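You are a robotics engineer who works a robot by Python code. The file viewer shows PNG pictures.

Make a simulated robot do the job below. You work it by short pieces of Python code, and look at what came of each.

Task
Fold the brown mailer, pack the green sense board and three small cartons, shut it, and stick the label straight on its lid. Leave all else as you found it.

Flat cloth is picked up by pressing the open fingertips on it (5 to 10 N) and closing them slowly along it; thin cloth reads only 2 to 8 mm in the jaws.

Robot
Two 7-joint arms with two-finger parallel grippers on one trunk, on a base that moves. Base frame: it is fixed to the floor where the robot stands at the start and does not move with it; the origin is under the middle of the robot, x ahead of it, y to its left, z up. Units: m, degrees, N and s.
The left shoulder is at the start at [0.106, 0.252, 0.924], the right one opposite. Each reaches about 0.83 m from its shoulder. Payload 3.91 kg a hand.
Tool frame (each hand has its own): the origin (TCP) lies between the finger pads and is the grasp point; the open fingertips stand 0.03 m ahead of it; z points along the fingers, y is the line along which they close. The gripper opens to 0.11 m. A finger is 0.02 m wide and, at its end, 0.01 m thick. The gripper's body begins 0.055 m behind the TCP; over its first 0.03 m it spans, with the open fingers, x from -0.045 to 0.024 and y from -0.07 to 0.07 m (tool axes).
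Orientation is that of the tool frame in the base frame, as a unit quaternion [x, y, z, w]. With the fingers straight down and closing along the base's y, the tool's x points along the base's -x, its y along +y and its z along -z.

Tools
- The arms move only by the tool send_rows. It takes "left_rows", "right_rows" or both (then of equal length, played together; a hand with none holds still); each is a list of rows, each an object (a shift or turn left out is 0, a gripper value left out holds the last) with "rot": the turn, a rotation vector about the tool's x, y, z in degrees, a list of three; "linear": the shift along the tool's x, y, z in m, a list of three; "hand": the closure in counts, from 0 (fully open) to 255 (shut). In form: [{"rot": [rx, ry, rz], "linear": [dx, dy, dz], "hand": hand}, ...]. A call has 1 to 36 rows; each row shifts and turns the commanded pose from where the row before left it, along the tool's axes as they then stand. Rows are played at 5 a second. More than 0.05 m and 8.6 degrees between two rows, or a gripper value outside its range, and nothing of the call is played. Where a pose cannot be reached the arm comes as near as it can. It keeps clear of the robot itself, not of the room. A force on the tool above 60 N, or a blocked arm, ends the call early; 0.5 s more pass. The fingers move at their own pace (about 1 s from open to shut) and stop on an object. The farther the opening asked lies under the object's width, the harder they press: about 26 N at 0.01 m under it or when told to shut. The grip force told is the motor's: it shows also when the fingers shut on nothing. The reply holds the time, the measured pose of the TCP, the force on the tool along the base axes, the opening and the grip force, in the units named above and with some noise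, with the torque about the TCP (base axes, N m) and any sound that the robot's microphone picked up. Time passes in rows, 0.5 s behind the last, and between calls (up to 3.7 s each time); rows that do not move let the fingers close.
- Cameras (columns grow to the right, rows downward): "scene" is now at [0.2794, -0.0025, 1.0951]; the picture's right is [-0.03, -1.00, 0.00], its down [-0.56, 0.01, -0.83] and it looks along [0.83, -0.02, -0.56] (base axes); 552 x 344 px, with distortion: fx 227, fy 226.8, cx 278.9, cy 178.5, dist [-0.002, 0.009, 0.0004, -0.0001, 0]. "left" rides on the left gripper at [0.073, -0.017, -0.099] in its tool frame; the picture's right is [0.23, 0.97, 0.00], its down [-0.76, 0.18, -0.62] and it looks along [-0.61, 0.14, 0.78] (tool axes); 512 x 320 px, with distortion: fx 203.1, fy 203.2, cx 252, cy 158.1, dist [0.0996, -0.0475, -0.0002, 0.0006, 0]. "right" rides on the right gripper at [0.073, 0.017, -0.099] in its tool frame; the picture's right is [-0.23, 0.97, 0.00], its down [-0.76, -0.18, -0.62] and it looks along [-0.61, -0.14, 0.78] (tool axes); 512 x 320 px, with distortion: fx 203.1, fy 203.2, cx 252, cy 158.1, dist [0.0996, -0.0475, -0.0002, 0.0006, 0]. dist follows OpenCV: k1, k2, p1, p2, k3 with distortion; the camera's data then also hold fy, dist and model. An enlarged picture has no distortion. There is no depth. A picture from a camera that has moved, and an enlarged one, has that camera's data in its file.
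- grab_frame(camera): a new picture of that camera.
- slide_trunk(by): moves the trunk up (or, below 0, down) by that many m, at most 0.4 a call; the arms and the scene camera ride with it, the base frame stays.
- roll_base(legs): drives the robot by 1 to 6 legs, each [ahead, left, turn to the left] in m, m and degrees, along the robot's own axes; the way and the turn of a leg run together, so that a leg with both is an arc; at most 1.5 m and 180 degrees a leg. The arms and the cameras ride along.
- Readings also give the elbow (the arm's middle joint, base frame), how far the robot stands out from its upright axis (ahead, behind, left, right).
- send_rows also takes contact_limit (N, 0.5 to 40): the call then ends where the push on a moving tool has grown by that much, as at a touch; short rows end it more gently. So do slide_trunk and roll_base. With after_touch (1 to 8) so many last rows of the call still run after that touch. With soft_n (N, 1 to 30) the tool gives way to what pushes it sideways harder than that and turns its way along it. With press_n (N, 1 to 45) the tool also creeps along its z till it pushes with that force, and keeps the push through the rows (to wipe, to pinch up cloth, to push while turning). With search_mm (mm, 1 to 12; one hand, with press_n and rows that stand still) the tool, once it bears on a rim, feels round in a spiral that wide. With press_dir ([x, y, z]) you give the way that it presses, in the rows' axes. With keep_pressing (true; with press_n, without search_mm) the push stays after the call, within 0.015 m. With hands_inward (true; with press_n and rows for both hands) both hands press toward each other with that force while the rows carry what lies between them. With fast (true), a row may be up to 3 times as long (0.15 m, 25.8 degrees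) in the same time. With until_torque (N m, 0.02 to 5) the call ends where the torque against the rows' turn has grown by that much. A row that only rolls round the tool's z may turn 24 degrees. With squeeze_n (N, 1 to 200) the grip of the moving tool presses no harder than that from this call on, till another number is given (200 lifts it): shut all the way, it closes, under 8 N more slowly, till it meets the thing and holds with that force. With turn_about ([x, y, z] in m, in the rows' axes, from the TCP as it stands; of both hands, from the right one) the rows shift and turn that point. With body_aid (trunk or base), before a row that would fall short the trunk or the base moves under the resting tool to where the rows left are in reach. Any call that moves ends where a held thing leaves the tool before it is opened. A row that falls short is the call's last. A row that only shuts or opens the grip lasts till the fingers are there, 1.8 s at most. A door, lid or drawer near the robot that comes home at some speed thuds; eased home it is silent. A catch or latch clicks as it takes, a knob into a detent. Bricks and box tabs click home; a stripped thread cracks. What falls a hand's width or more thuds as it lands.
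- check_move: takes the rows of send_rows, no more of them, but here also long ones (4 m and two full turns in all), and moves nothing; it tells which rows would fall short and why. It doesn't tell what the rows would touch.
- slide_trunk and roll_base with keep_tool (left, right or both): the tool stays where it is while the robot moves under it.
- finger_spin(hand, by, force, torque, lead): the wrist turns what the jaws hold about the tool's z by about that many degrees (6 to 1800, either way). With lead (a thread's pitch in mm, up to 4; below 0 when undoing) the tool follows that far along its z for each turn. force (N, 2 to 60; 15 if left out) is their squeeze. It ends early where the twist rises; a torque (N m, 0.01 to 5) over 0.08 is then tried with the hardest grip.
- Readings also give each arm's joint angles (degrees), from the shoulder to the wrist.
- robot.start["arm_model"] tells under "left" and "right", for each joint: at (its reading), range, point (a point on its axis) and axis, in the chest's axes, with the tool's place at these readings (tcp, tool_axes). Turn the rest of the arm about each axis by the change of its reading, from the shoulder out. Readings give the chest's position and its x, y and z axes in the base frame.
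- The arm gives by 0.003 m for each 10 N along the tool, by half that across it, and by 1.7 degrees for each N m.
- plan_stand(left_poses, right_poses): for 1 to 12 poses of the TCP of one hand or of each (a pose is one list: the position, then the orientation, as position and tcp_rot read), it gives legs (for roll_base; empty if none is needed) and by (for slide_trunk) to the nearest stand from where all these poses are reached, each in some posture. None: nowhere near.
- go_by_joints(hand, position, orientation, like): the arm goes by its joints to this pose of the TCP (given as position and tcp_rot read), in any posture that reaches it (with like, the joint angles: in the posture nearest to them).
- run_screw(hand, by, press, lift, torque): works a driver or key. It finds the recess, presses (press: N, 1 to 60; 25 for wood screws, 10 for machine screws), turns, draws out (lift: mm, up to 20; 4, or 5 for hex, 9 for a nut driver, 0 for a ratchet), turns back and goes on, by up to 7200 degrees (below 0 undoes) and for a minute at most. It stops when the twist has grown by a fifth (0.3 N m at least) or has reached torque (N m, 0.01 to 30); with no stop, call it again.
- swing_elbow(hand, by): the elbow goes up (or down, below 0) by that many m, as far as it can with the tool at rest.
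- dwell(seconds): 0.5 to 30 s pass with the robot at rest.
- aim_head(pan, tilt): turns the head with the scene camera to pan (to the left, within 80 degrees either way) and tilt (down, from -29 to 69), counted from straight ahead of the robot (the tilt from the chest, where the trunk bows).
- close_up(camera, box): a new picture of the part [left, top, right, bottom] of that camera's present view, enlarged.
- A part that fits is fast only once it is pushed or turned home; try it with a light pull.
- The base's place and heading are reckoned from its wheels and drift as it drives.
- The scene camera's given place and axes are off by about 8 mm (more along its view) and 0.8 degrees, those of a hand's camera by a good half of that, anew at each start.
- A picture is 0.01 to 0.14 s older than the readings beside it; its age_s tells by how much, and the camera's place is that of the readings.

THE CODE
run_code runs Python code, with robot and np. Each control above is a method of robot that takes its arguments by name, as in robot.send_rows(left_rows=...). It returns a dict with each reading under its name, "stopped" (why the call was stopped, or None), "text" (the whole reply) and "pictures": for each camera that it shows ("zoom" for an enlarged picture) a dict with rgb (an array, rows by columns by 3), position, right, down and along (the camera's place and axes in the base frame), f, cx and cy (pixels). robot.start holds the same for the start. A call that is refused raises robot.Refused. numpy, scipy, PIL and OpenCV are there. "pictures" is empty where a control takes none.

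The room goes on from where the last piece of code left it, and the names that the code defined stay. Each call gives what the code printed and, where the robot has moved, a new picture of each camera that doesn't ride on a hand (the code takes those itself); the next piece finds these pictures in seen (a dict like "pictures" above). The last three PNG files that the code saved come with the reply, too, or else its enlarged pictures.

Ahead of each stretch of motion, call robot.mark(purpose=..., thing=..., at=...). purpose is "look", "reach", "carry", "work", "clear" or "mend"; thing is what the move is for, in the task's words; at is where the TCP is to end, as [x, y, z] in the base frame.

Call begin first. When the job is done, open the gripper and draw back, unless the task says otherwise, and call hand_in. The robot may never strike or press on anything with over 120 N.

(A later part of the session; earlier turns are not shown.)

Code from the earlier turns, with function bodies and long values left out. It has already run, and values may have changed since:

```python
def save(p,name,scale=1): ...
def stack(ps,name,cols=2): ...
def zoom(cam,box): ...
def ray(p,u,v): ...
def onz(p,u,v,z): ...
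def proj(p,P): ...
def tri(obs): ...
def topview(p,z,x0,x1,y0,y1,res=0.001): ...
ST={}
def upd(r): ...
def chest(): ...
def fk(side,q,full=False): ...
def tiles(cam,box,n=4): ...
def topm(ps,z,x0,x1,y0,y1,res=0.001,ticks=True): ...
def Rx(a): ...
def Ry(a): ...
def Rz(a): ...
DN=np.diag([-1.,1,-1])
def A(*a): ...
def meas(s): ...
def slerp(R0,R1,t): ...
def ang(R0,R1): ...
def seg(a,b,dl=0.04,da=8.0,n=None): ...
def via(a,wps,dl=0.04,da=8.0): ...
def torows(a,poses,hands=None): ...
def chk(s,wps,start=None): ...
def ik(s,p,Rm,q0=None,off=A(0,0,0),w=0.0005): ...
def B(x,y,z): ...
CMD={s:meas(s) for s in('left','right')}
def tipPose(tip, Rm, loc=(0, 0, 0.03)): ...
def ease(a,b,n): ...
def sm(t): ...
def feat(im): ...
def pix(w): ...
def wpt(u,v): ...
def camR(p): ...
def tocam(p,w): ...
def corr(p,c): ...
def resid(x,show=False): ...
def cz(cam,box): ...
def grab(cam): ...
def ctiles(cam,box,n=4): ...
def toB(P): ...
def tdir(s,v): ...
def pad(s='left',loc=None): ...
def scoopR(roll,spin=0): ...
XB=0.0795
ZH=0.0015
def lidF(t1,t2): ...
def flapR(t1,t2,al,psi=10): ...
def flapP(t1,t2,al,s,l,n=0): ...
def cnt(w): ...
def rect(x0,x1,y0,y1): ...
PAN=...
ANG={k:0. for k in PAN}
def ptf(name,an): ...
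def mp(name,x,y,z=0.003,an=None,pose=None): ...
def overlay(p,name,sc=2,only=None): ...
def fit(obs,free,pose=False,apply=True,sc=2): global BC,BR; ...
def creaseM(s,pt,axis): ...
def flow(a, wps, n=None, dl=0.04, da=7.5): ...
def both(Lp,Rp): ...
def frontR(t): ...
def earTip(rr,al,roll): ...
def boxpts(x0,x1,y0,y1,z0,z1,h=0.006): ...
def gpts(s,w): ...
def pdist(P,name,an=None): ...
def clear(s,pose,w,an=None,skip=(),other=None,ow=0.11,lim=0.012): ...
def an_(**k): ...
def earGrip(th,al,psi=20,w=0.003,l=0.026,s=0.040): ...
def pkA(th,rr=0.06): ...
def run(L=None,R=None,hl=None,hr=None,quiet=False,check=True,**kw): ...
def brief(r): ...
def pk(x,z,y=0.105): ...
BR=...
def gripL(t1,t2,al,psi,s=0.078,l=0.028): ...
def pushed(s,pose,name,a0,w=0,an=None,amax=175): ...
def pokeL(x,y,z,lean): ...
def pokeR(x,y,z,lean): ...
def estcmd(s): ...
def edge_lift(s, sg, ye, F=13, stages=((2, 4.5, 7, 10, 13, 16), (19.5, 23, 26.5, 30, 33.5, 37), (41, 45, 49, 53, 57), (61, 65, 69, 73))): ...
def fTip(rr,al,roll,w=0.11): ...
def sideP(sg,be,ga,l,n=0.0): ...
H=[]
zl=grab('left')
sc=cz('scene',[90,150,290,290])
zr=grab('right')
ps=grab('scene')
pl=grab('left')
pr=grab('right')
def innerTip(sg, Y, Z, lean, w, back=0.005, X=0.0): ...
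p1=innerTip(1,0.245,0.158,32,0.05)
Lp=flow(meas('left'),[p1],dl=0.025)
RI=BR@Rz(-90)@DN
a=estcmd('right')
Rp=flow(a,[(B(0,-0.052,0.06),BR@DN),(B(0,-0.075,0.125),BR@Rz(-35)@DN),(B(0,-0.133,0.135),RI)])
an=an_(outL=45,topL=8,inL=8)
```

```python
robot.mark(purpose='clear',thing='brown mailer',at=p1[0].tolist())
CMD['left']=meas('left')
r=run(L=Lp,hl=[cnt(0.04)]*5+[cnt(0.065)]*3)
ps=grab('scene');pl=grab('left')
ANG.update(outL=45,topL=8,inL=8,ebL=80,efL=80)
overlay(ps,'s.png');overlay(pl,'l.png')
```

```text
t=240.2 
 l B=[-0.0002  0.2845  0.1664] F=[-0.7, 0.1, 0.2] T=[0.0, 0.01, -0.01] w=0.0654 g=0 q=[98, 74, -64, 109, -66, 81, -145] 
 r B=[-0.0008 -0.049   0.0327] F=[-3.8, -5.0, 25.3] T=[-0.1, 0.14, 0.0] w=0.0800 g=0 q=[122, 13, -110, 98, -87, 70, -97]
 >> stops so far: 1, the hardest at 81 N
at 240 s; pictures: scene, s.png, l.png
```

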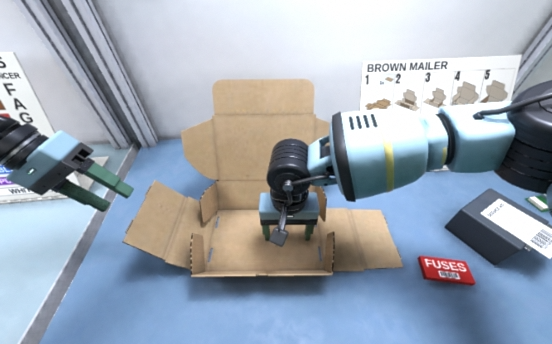

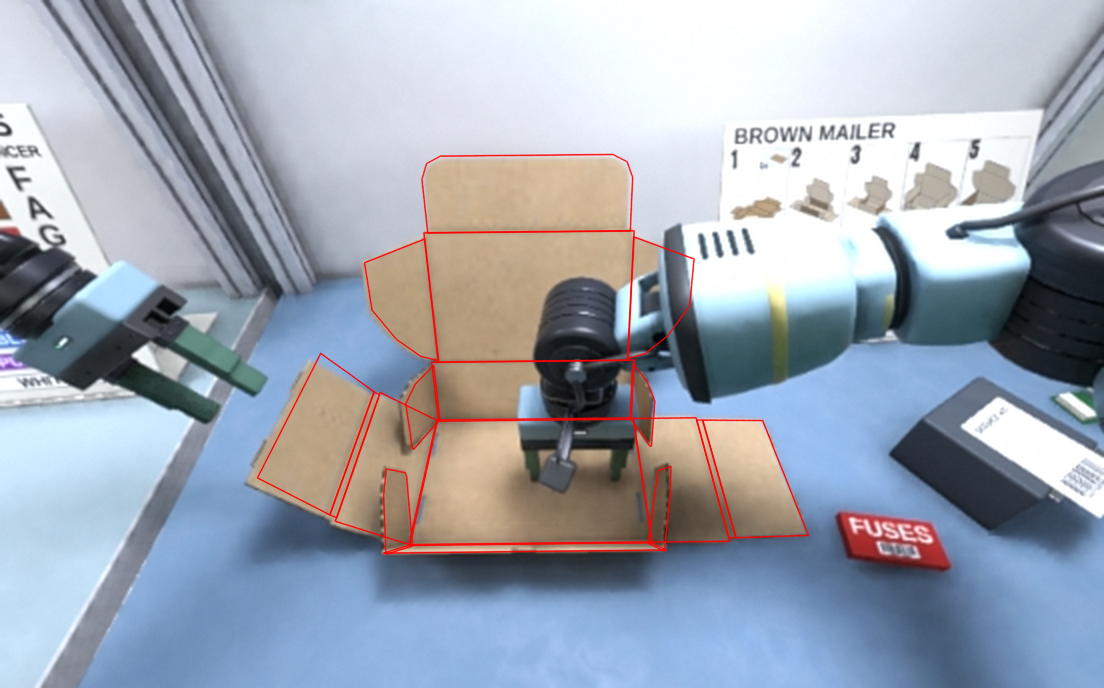

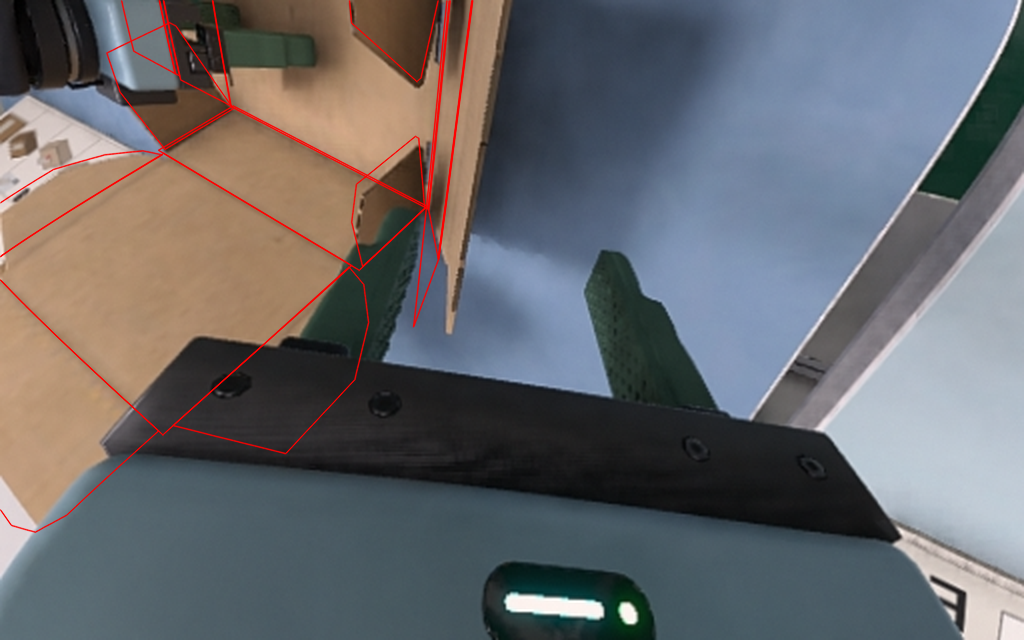

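```python
ANG.update(topL=6,inL=6)
fit([(pl,(449,333),'inL',0.0733,0.288,0.0015),(ps,(307,360),'inL',0.0733,0.288),(ps,(247,481),'inL',-0.0733,0.288),(ps,(333,522),'outL',-0.0787,0.205)],['outL','inL'])
print(toB(mp('inL',0,0.2917,0.0)),toB(mp('inL',0,0.2125+0.066,0.0)))
p2=innerTip(1,0.254,0.110,32,0.065)
Lp=flow(CMD['left'],[innerTip(1,0.258,0.138,32,0.065),p2],n=13)
for p in Lp[::3]: print(toB(p[0]).round(3),clear('left',p,0.065))
```

```text
{'outL': np.float64(43.6), 'inL': np.float64(-0.5)} None res mm [1.3 3.  2.4 0.8]
[0.     0.2408 0.1213] [-0.      0.2321  0.1113]
[0.    0.291 0.164] {'tab': 0.116}
[0.    0.302 0.153] {'tab': 0.105}
[-0.     0.306  0.142] {'tab': 0.094}
[0.    0.305 0.129] {'tab': 0.081}
[-0.     0.302  0.116] {'tab': 0.068}
at 240 s; pictures: none, as the robot has not moved
```

```python
CMD['right']=estcmd('right')
Rp=flow(CMD['right'],[(B(0,-0.050,0.055),BR@DN),(B(0,-0.075,0.125),BR@Rz(-35)@DN),(B(0,-0.133,0.132),RI)],n=13)
robot.mark(purpose='reach',thing='brown mailer',at=Rp[-1][0].tolist())
r=run(L=Lp,R=Rp,hr=[cnt(0.08)]*3+[0]*10)
ps=grab('scene');pr=grab('right')
overlay(ps,'s.png');overlay(pr,'r.png')
```

```text
t=243.9 
 l B=[0.0001 0.3008 0.1152] F=[0.0, -0.2, 0.1] T=[0.0, 0.02, -0.01] w=0.0654 g=0 q=[93, 76, -67, 108, -67, 76, -151] 
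 r B=[-0.0001 -0.1338  0.1328] F=[-0.7, -0.5, -0.1] T=[-0.02, 0.01, -0.01] w=0.1097 g=0 q=[138, 27, -111, 109, -75, 74, -16]
 >> stops so far: 1, the hardest at 81 N
at 244 s; pictures: scene, s.png, r.png
```

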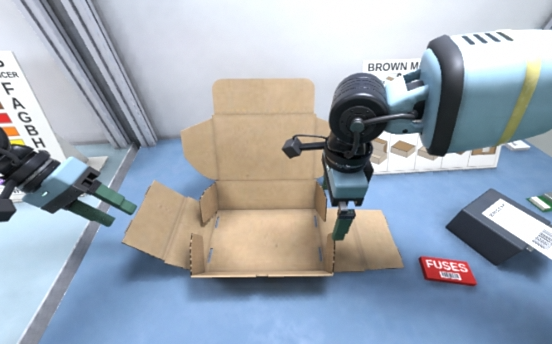

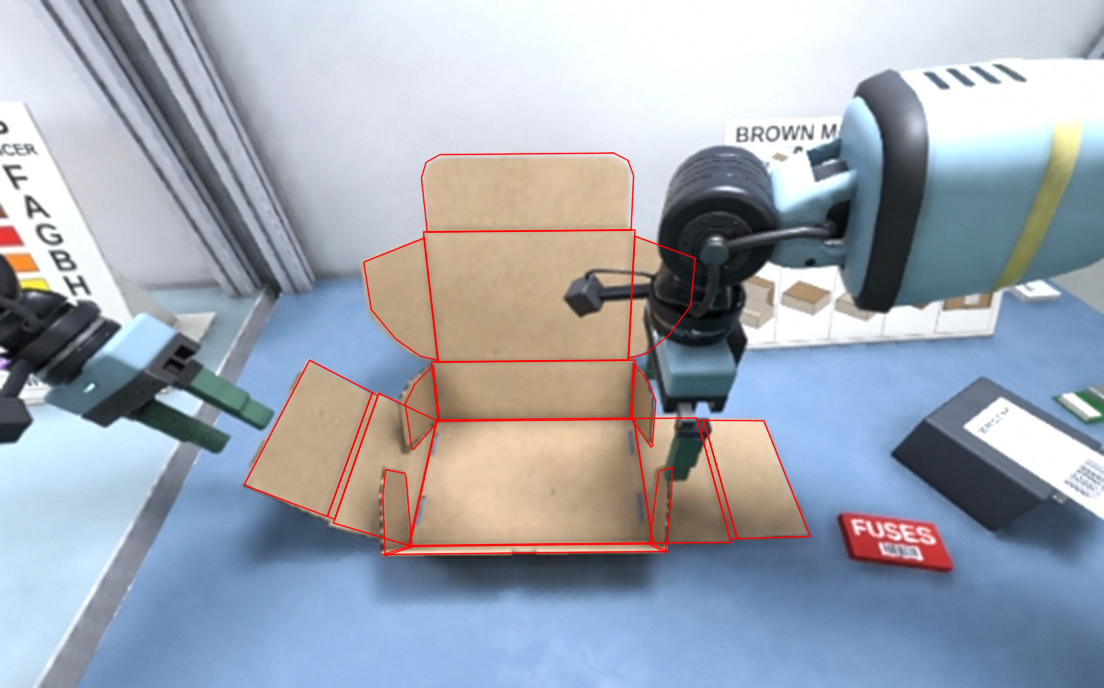

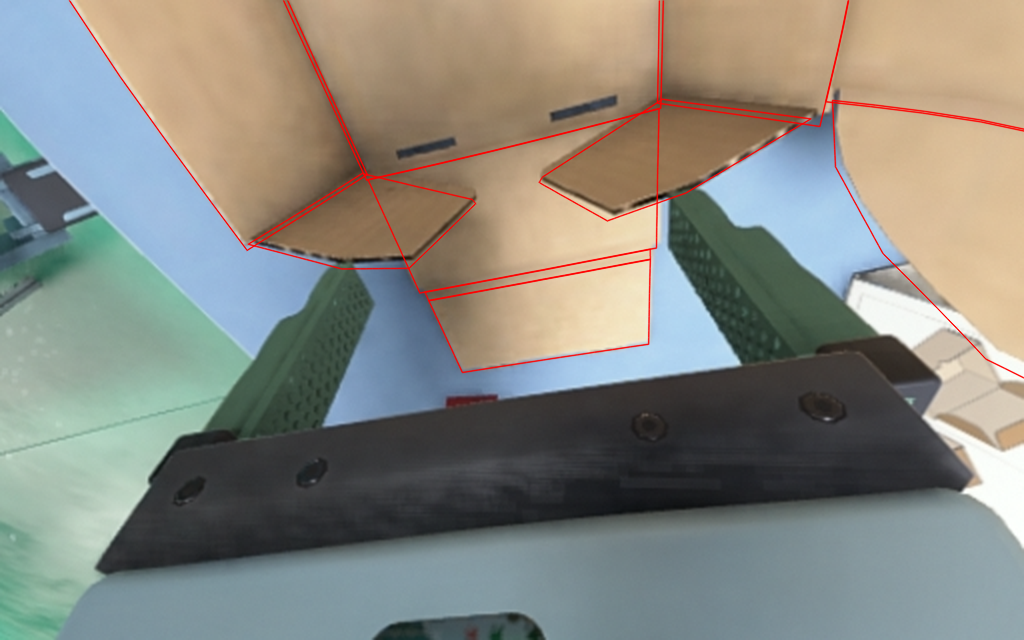

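```python
fit([(pr,(409,257),'efR',-0.1403,-0.197),(pr,(473,198),'efR',-0.083,-0.196),(pr,(612,211),'ebR',0.1403,-0.197),(pr,(544,177),'ebR',0.083,-0.196),(pr,(247,244),'front',-0.158,-0.1225)],['front','back','efR','ebR'],apply=False)
for th in(64,70,76,82,88,90):
    an=an_(front=th,back=th)
    print(th,[toB(mp('efR',-0.0795-r_,-0.1225-l,0.0015,an)).round(4).tolist() for r_,l in[(0.0725,0.05),(0.0701,0.055),(0.0677,0.06),(0.002,0.072)]])
print(CMD['right'][0],toB(CMD['right'][0]))
z=cz('right',[110,40,430,170]);save(z,'z.png',2)
```

```text
{'front': np.float64(63.4), 'back': np.float64(63.0), 'efR': np.float64(80.6), 'ebR': np.float64(82.3)} None res mm [1.5 1.8 1.3 2.3 2.5]
64 [[-0.0673, -0.1329, 0.0881], [-0.0619, -0.1339, 0.0881], [-0.0564, -0.135, 0.0881], [-0.0171, -0.1375, 0.0342]]
70 [[-0.0583, -0.1329, 0.0864], [-0.0529, -0.1339, 0.0858], [-0.0475, -0.135, 0.0852], [-0.014, -0.1375, 0.0275]]
76 [[-0.0496, -0.1329, 0.0837], [-0.0443, -0.1339, 0.0825], [-0.0389, -0.135, 0.0814], [-0.0116, -0.1375, 0.0205]]
82 [[-0.0412, -0.1329, 0.0801], [-0.036, -0.1339, 0.0784], [-0.0308, -0.135, 0.0767], [-0.01, -0.1375, 0.0133]]
88 [[-0.0332, -0.1329, 0.0757], [-0.0282, -0.1339, 0.0734], [-0.0232, -0.135, 0.0712], [-0.0092, -0.1375, 0.006]]
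90 [[-0.0306, -0.1329, 0.074], [-0.0257, -0.1339, 0.0716], [-0.0208, -0.135, 0.0692], [-0.0091, -0.1375, 0.0035]]
[0.7328 0.1738 0.972 ] [ 0.    -0.133  0.132]
at 244 s; pictures: z.png
```

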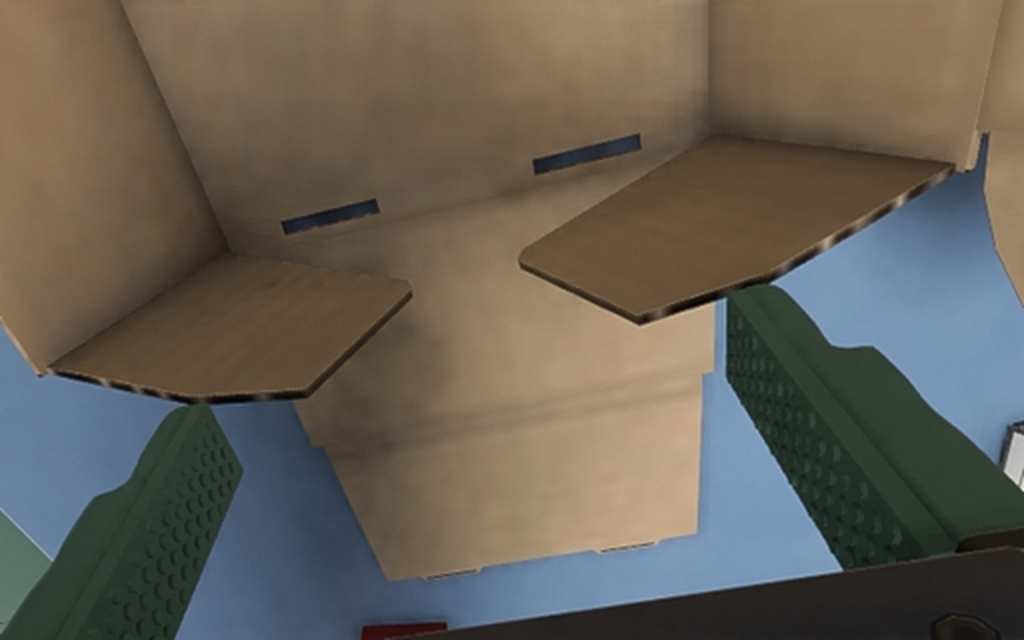

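```python
ANG.update(front=63.4,back=63.5,efR=80.6,ebR=82.3)
YE=-0.1305
robot.mark(purpose='work',thing='brown mailer',at=B(0,YE,0.102).tolist())
r=run(R=via(CMD['right'],[(B(0,YE,0.123),RI),(B(0,YE,0.1135),RI)],dl=0.004),contact_limit=5)
print(pad('right',(0,0,.03)))
pr=grab('right');overlay(pr,'r.png')
```

```text
t=245.7 
 l B=[0.0001 0.3007 0.1148] F=[0.1, -0.3, -0.4] T=[-0.02, -0.02, 0.0] w=0.0654 g=0 q=[93, 76, -67, 108, -67, 76, -151] 
 r B=[ 0.0008 -0.1304  0.1193] F=[-0.3, 0.3, 0.3] T=[0.01, -0.04, 0.01] w=0.1097 g=0 q=[136, 27, -112, 109, -76, 73, -15]
 >> stops so far: 1, the hardest at 81 N | stopped in row 6 (right hand): the force on the tool changed by as much as was asked; the commanded pose now lies on the row's line, as far along as the tool got
[ 0.0006 -0.1306  0.0893]
at 246 s; pictures: scene, r.png
```

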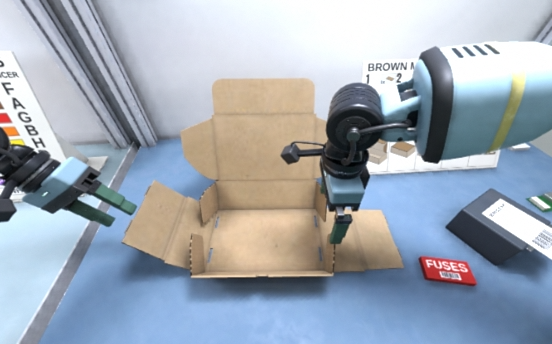

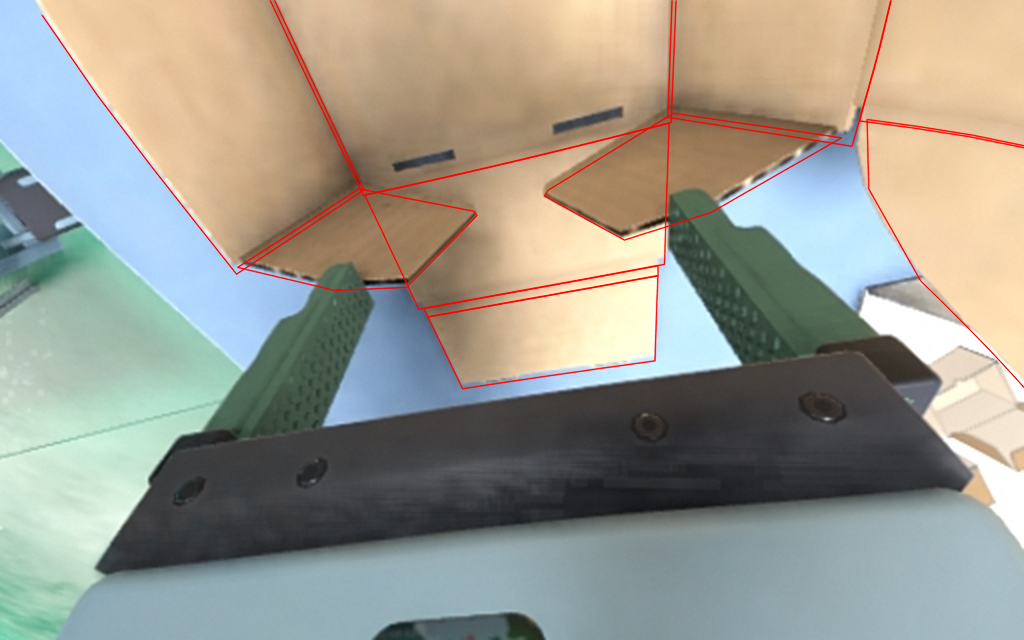

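```python
W=[0.11,0.101,0.092,0.083,0.075,0.066,0.058,0.05,0.043,0.039,0.039]
Z=[0.0885,0.0876,0.0866,0.0851,0.0836,0.0818,0.0798,0.0776,0.0752,0.0738,0.0738]
Rp=[(B(0,YE,z+0.03-0.0032),RI) for z in Z]
r=run(R=Rp,hr=[cnt(w) for w in W])
ANG.update(front=88,back=88)
ps=grab('scene');pr=grab('right')
overlay(ps,'s.png');overlay(pr,'r.png')
```

```text
t=248.2 
 l B=[-0.0003  0.3007  0.1149] F=[-0.1, -0.3, 0.8] T=[0.01, -0.01, -0.04] w=0.0654 g=0 q=[93, 76, -67, 108, -67, 76, -151] 
 r B=[-0.0004 -0.1303  0.105 ] F=[0.1, -1.0, 10.8] T=[-0.02, 0.04, -0.02] w=0.0376 g=0 q=[135, 27, -113, 109, -78, 71, -14]
 >> stops so far: 1, the hardest at 81 N
at 248 s; pictures: scene, s.png, r.png
```

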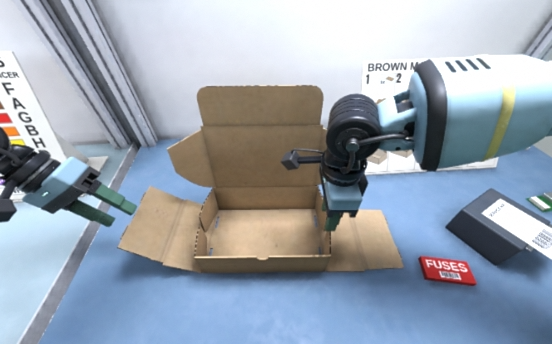

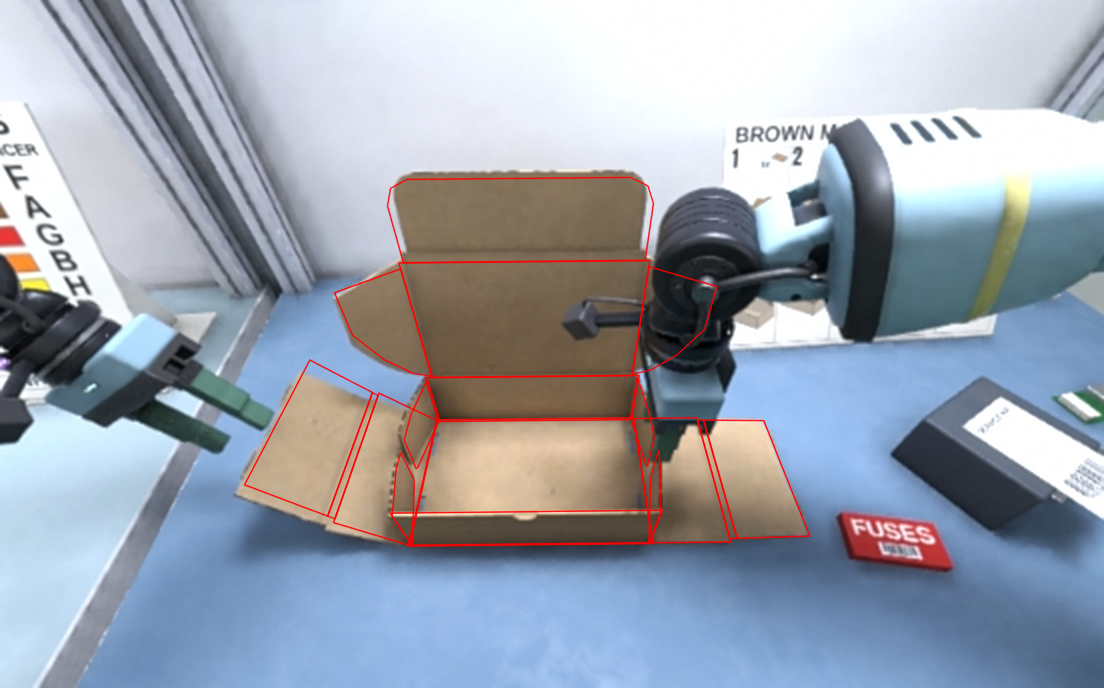

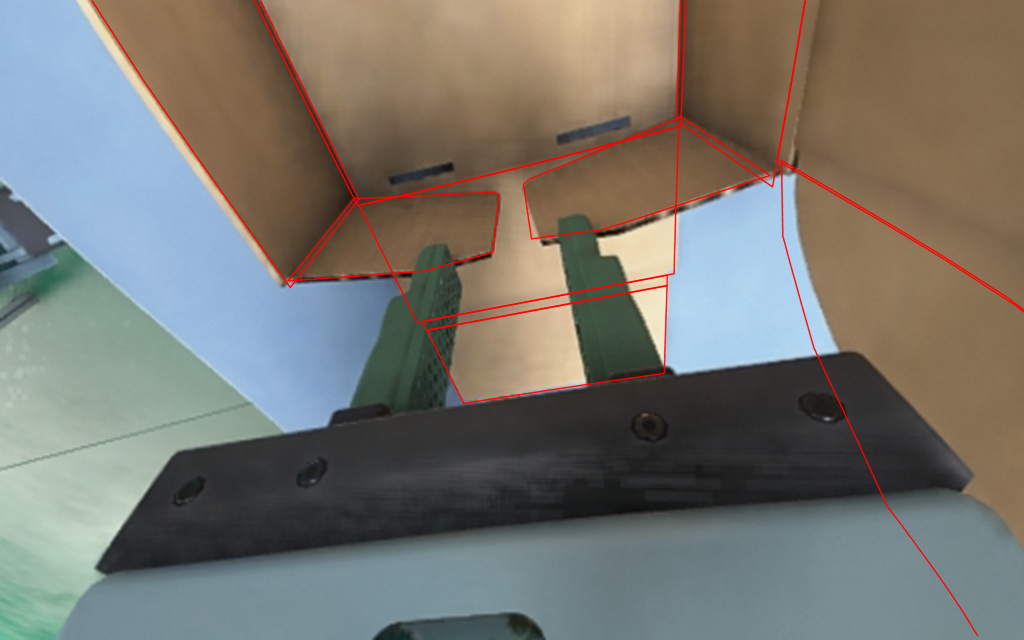

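```python
fit([(pr,(493,252),'efR',-0.1403,-0.197),(pr,(499,194),'efR',-0.083,-0.196),(pr,(542,240),'ebR',0.1403,-0.197),(pr,(287,281),'front',-0.158,-0.1225),(pr,(794,165),'back',0.16,-0.1225),(ps,(404,252),'lid',0.3115,0.1147),(ps,(644,250),'lid',0.3115,-0.1147)],['front','back','efR','ebR'])
fit([(ps,(301,371),'inL',0.0733,0.288),(ps,(237,494),'inL',-0.0733,0.288),(ps,(326,530),'outL',-0.0787,0.205)],['outL','inL'])
z=cz('scene',[105,160,245,280]);overlay(z,'z.png',2)
pl=grab('left');overlay(pl,'l.png')
```

```text
{'front': np.float64(88.0), 'back': np.float64(83.3), 'efR': np.float64(80.3), 'ebR': np.float64(83.6)} None res mm [0.3 0.5 1.2 2.3 4.4 0.4 2. ]
{'outL': np.float64(30.7), 'inL': np.float64(9.2)} None res mm [1.1 0.9 1.2]
at 248 s; pictures: z.png, l.png
```

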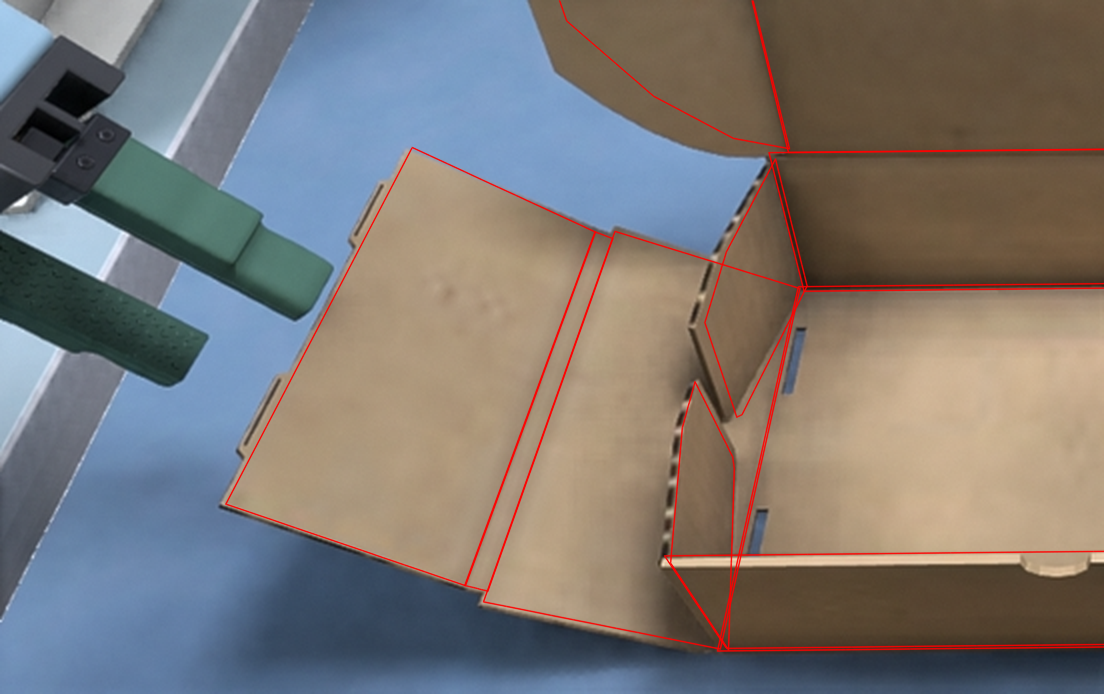

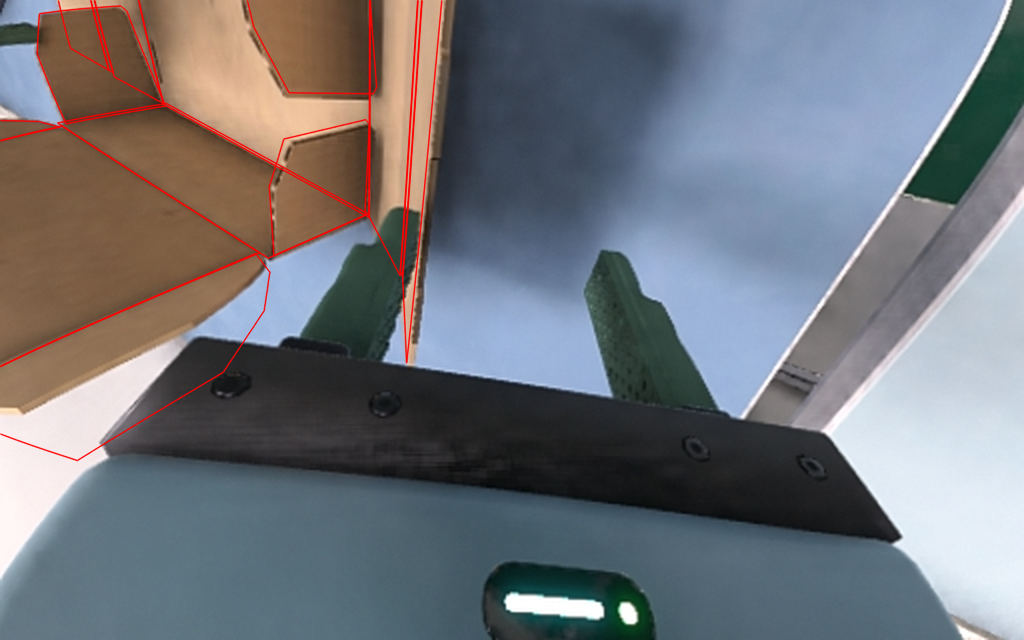

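```python
fit([(ps,(336,294),'dustL',0.28,0.184),(z,(555,72),'dustL',0.226,0.184),(pl,(20,412),'dustL',0.28,0.184)],['dustL'])
ANG.update(ebL=76,efL=80)
print(toB(mp('inL',0,0.2887,0.0)))
Lp=flow(CMD['left'],[innerTip(1,0.272,0.106,32,0.065),innerTip(1,0.268,0.088,32,0.065)],n=4)
for p in Lp: print(clear('left',p,0.065))
Rp=[(B(-0.0005,YE,z_+0.03-0.0042),RI) for z_ in(0.0735,0.0728,0.0722,0.0722)]
robot.mark(purpose='work',thing='brown mailer',at=Lp[-1][0].tolist())
r=run(L=Lp,R=Rp,hr=[cnt(w) for w in(0.039,0.032,0.028,0.028)])
r=run(R=[CMD['right']]*2,press_n=22,keep_pressing=True)
ps=grab('scene');pr=grab('right');ANG.update(front=89,back=88)
overlay(ps,'s.png');overlay(pr,'r.png')
```

```text
{'dustL': np.float64(23.9)} None res mm [2.9 2.8 1.5]
[0.     0.254  0.1004]
{'tab': 0.066}
{'tab': 0.064}
{'tab': 0.057}
{'tab': 0.046}
t=249.5 
 l B=[-0.0009  0.3133  0.0946] F=[0.4, 0.2, -0.4] T=[-0.02, 0.01, -0.01] w=0.0654 g=0 q=[90, 76, -68, 106, -68, 74, -155] 
 r B=[-0.0009 -0.1312  0.1028] F=[-0.5, -0.8, 9.2] T=[0.03, 0.17, -0.03] w=0.0283 g=0 q=[135, 27, -113, 109, -79, 71, -14]
 >> stops so far: 1, the hardest at 81 N
t=250.0 
 l B=[-0.0014  0.3134  0.0949] F=[0.1, 0.0, 0.1] T=[-0.01, 0.0, 0.0] w=0.0654 g=0 q=[90, 77, -68, 106, -68, 74, -155] 
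 r B=[-0.0001 -0.131   0.1019] F=[0.4, -2.8, 19.9] T=[-0.05, 0.25, -0.02] w=0.0274 g=0 q=[134, 27, -113, 109, -79, 71, -13]
 >> stops so far: 1, the hardest at 81 N
at 250 s; pictures: scene, s.png, r.png
```

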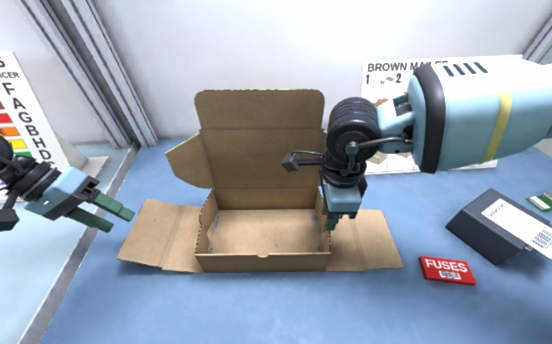

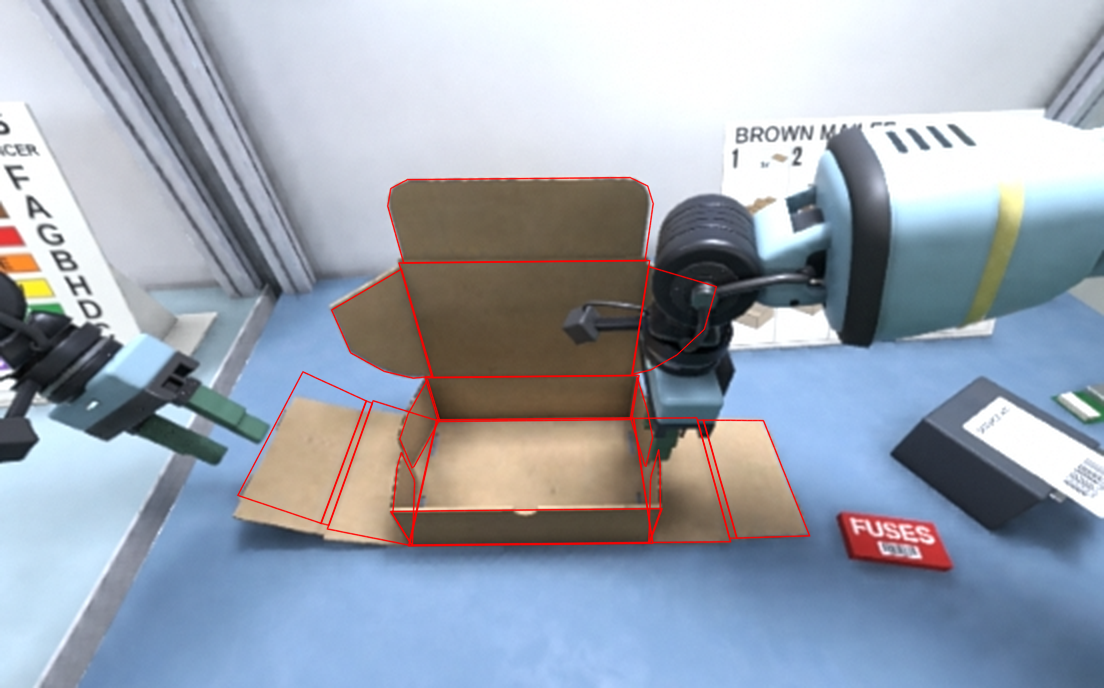

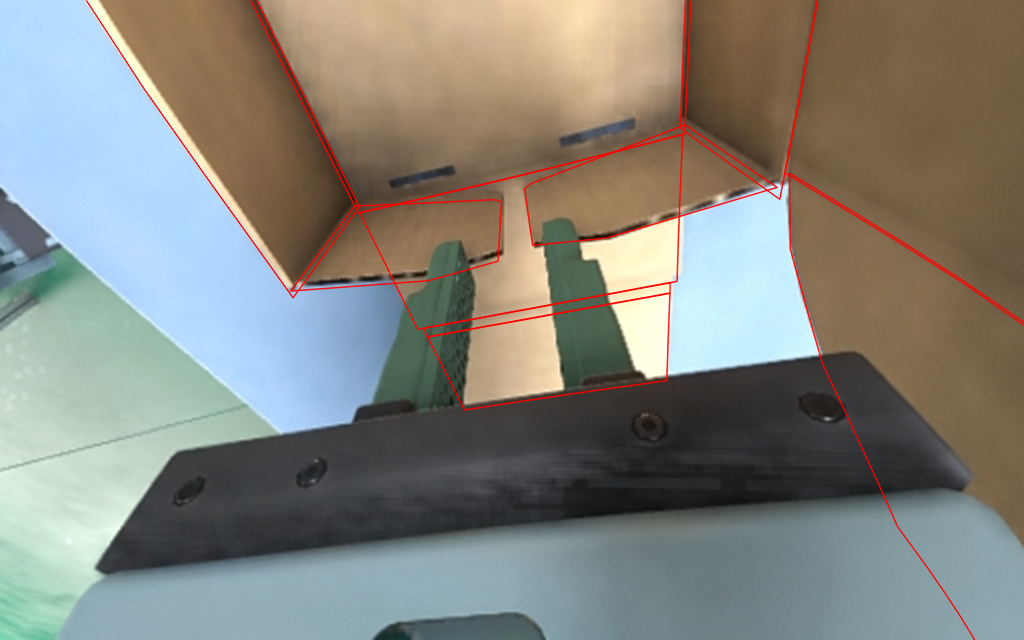

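```python
z=cz('scene',[105,160,245,280]);pl=grab('left')
fit([(ps,(297,398),'inL',0.0733,0.288),(ps,(234,516),'inL',-0.0733,0.288),(ps,(323,539),'outL',-0.0787,0.205)],['outL','inL'])
ANG.update(front=90,back=88)
print(toB(mp('inL',0,0.2887,0.0)))
overlay(z,'z.png',2);overlay(pl,'l.png')
```

```text
{'outL': np.float64(13.3), 'inL': np.float64(7.5)} None res mm [1.5 1.6 2.4]
[0.     0.2786 0.0555]
at 250 s; pictures: z.png, l.png
```

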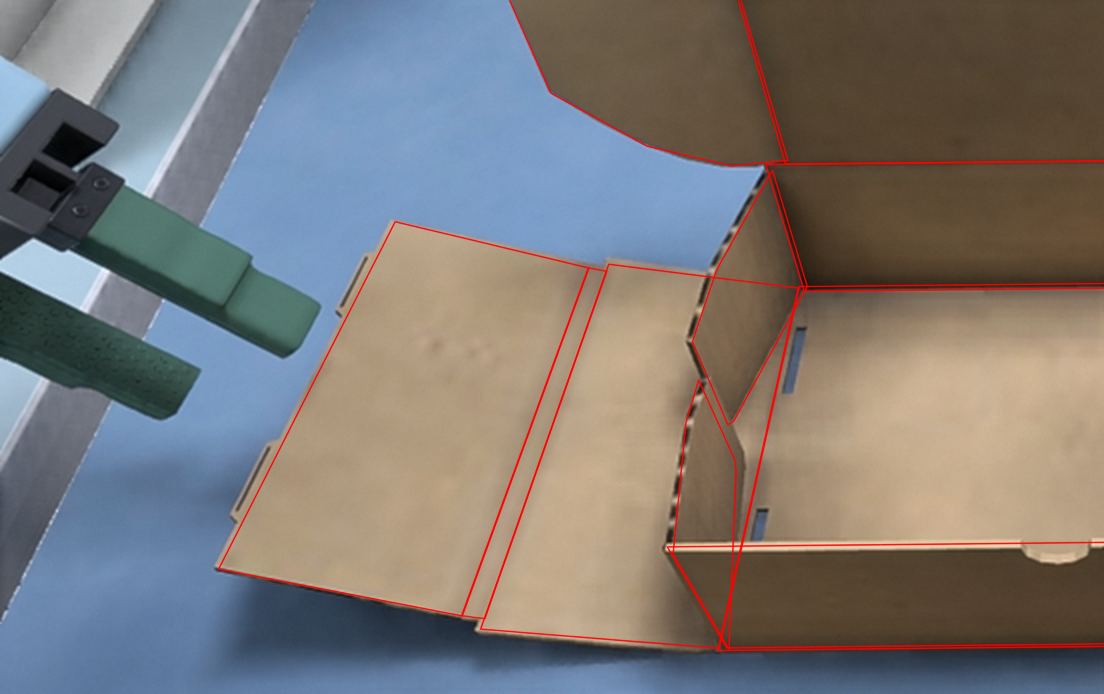

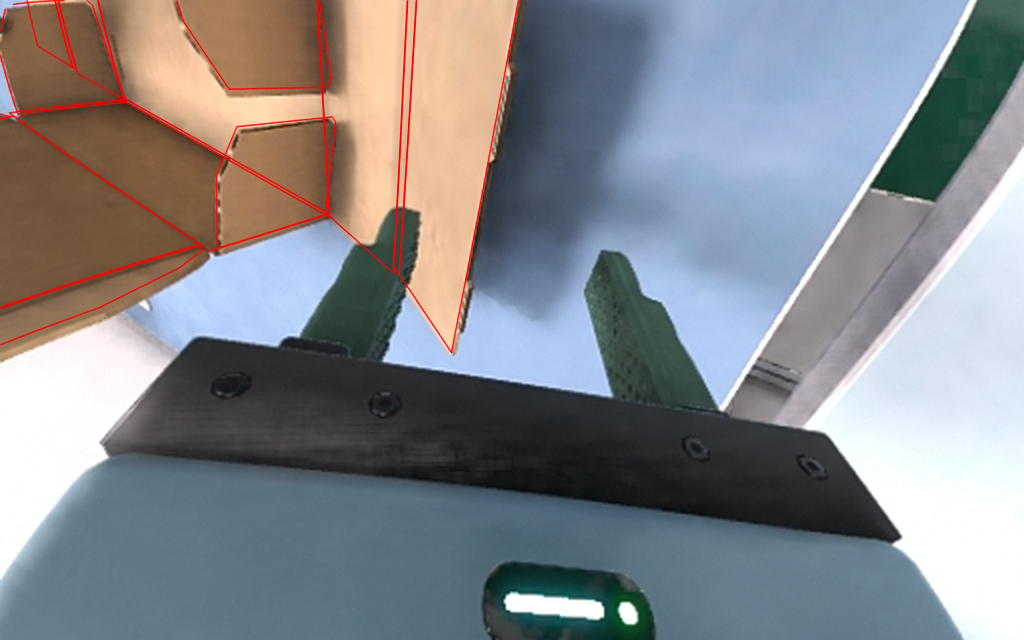

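```python
CMD['right']=estcmd('right');print(toB(CMD['right'][0]))
W=[0.0274,0.034,0.042,0.050,0.058,0.066,0.066]
Z=[0.0722,0.0745,0.0771,0.0795,0.0816,0.0834,0.0834]
Rp=[(B(0,YE,z_+0.03-0.003),RI) for z_ in Z]
Lp=flow(CMD['left'],[innerTip(1,0.297,0.080,32,0.05),innerTip(1,0.293,0.052,32,0.03)],n=7)
for p,w in zip(Lp,np.linspace(.06,.03,7)): print(clear('left',p,w),end=' ')
robot.mark(purpose='mend',thing='brown mailer',at=Lp[-1][0].tolist())
r=run(L=Lp,R=Rp,hr=[cnt(w) for w in W],hl=cnt(0.03))
ANG.update(front=75,back=75,outL=30)
ps=grab('scene');pr=grab('right');pl=grab('left')
overlay(ps,'s.png');overlay(pr,'r.png');overlay(pl,'l.png')
```

```text
[-0.0002 -0.1304  0.0929]
{'tab': 0.047} {'tab': 0.047} {'tab': 0.046} {'tab': 0.045} {'tab': 0.042} {'tab': 0.036} {'tab': 0.028} t=251.9 
 l B=[-0.0012  0.3237  0.0664] F=[0.1, 0.0, 0.3] T=[0.0, -0.03, 0.01] w=0.0300 g=0 q=[87, 77, -68, 104, -68, 72, -159] 
 r B=[-0.0004 -0.1301  0.1137] F=[-0.8, -0.8, 9.2] T=[-0.04, -0.03, 0.0] w=0.0655 g=0 q=[136, 27, -112, 109, -78, 73, -14]
 >> stops so far: 1, the hardest at 81 N
at 252 s; pictures: scene, s.png, r.png, l.png
```

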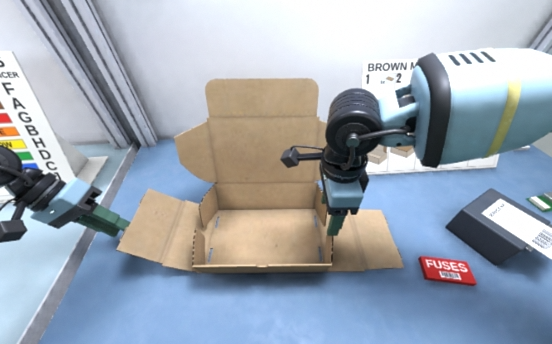

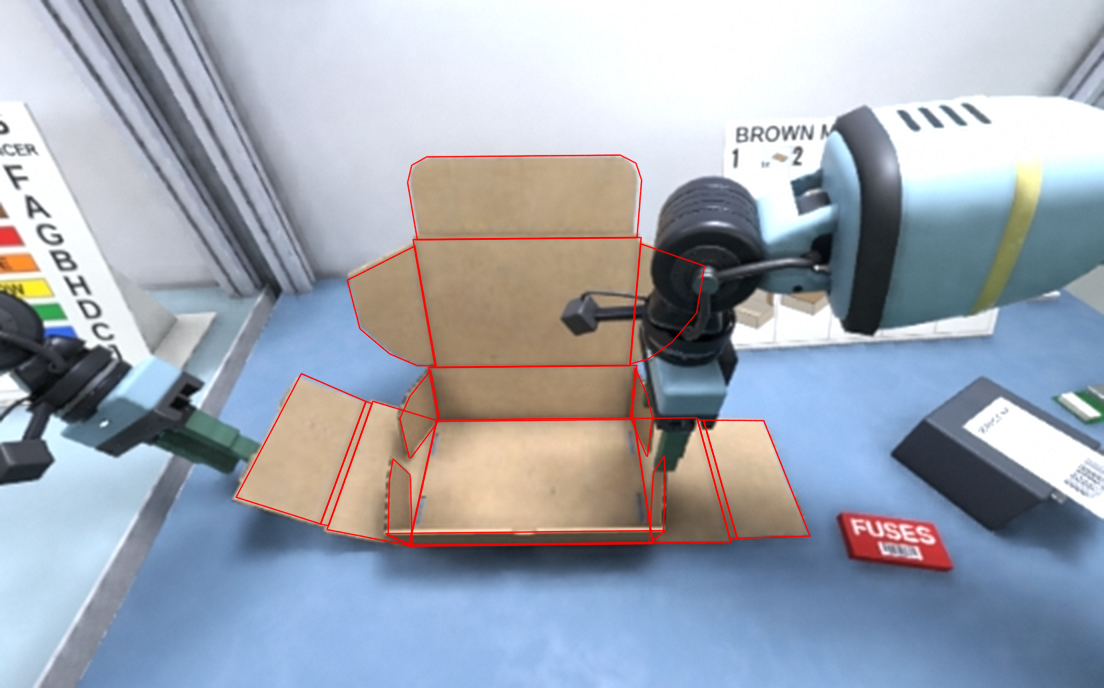

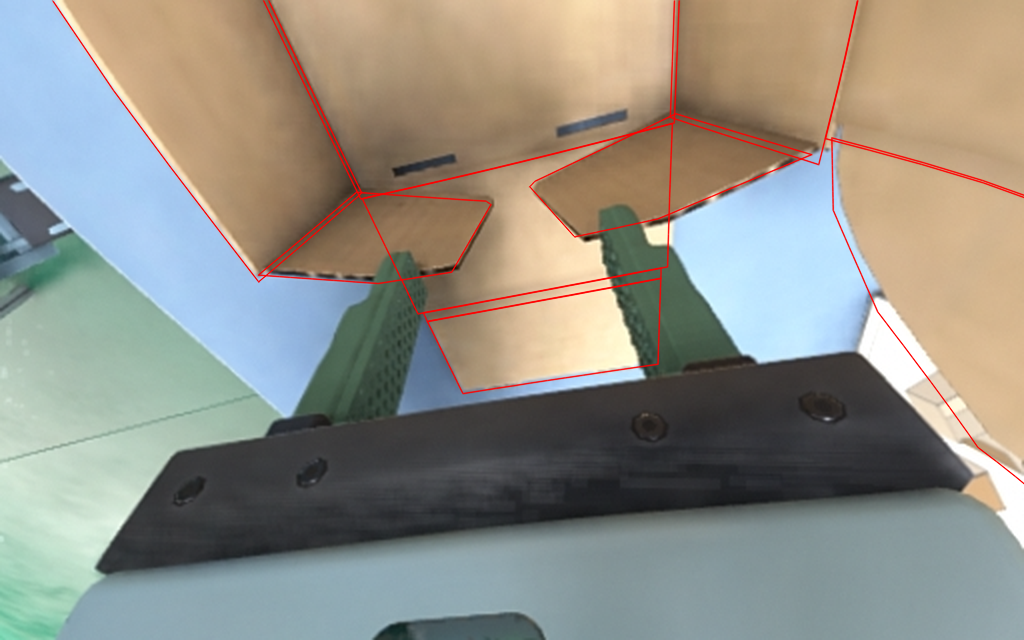

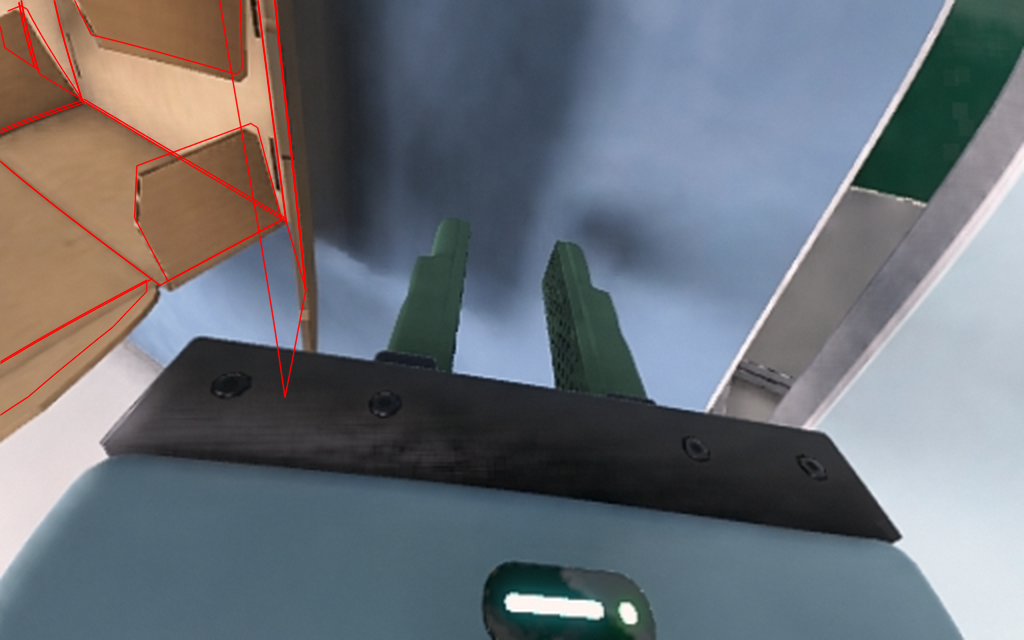

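```python
ANG.update(front=75,back=73.5,outL=29,topL=5,inL=5,efL=78,ebL=76)
def rollPose(sg,be,ga,l,lean,w,back,X=0.0,n=0.0):
    P,an=sideP(sg,be,ga,l,n);b=toB(P)
    return innerTip(sg,b[1],b[2],lean,w,back,X),an
X0=-0.004
wp=[(innerTip(1,0.266,0.069,32,0.03,0.01,X0),0.03,ANG),(innerTip(1,0.249,0.084,32,0.03,0.01,X0),0.03,an_(outL=31)),(innerTip(1,0.234,0.103,32,0.034,0.01,X0),0.034,an_(outL=38,topL=6,inL=6))]
for be,ga,l,lean,w,bk in[(45,14,.061,32,.038,.01),(53,17,.06,32,.042,.01),(61,20,.06,32,.047,.01),(69,23,.06,32,.052,.01),(77,26,.059,32,.057,.01),(84,28,.059,31,.062,.01),(90,31,.058,30,.067,.01),(90,44,.058,28,.072,.009),(90,57,.058,26,.072,.007),(90,70,.058,24,.072,.005)]:
    p,an=rollPose(1,be,ga,l,lean,w,bk,X0);an.update(efL=90,ebL=90);wp.append((p,w,an))
prev=CMD['left']
for p,w,an in wp:
    print(toB(p[0]).round(3),round(np.linalg.norm(p[0]-prev[0]),3),clear('left',p,w,an,ow=0.066));prev=p
print(chk('left',[x[0] for x in wp])['text'])
an=dict(wp[-1][2]);an.update(back=89,front=90);print(clear('left',wp[-1][0],0.072,an,ow=0.03))
```

```text
[-0.004  0.303  0.081] 0.027 {'tab': 0.043}
[-0.004  0.286  0.096] 0.023 {'tab': 0.058, 'f:inL': 0.0}
[-0.004  0.273  0.114] 0.022 {'tab': 0.074, 'f:inL': 0.0}
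[-0.004  0.259  0.126] 0.018 {'tab': 0.085, 'f:inL': 0.0}
[-0.004  0.241  0.137] 0.022 {'tab': 0.095, 'f:inL': 0.0}
[-0.004  0.221  0.145] 0.021 {'tab': 0.102, 'f:inL': 0.0}
[-0.004  0.201  0.15 ] 0.021 {'tab': 0.105, 'f:inL': 0.0}
[-0.004  0.18   0.15 ] 0.021 {'tab': 0.104, 'f:inL': 0.0}
[-0.004  0.162  0.148] 0.018 {'tab': 0.102, 'f:inL': 0.0}
[-0.004  0.147  0.143] 0.016 {'tab': 0.096, 'f:inL': 0.0}
[-0.004  0.137  0.137] 0.012 {'tab': 0.088, 'f:inL': 0.0}
[-0.004  0.125  0.129] 0.014 {'tab': 0.082, 'f:inL': 0.0}
[-0.004  0.116  0.12 ] 0.013 {'tab': 0.074, 'f:inL': 0.0}
every row is in reach
{'tab': 0.074, 'f:inL': 0.0}
at 252 s; pictures: scene
```

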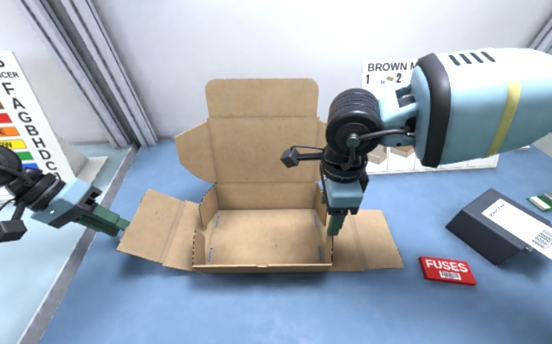

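```python
robot.mark(purpose='work',thing='brown mailer',at=wp[-2][0][0].tolist())
r=run(L=[x[0] for x in wp[:-1]],hl=[cnt(x[1]) for x in wp[:-1]])
ANG.update(wp[-2][2])
ps=cz('scene',[150,120,370,290]);pr=grab('right');pl=grab('left')
overlay(ps,'s.png');overlay(pr,'r.png');overlay(pl,'l.png')
```

```text
t=254.6 
 l B=[-0.0051  0.1248  0.1299] F=[-0.5, 1.2, 1.6] T=[-0.05, -0.03, -0.05] w=0.0718 g=0 q=[102, 53, -72, 118, -83, 76, -116] 
 r B=[-0.0002 -0.1302  0.1136] F=[-1.9, -0.9, 9.2] T=[0.0, -0.1, 0.0] w=0.0655 g=0 q=[136, 27, -112, 109, -78, 73, -14]
 >> stops so far: 1, the hardest at 81 N
at 255 s; pictures: scene, s.png, r.png, l.png
```

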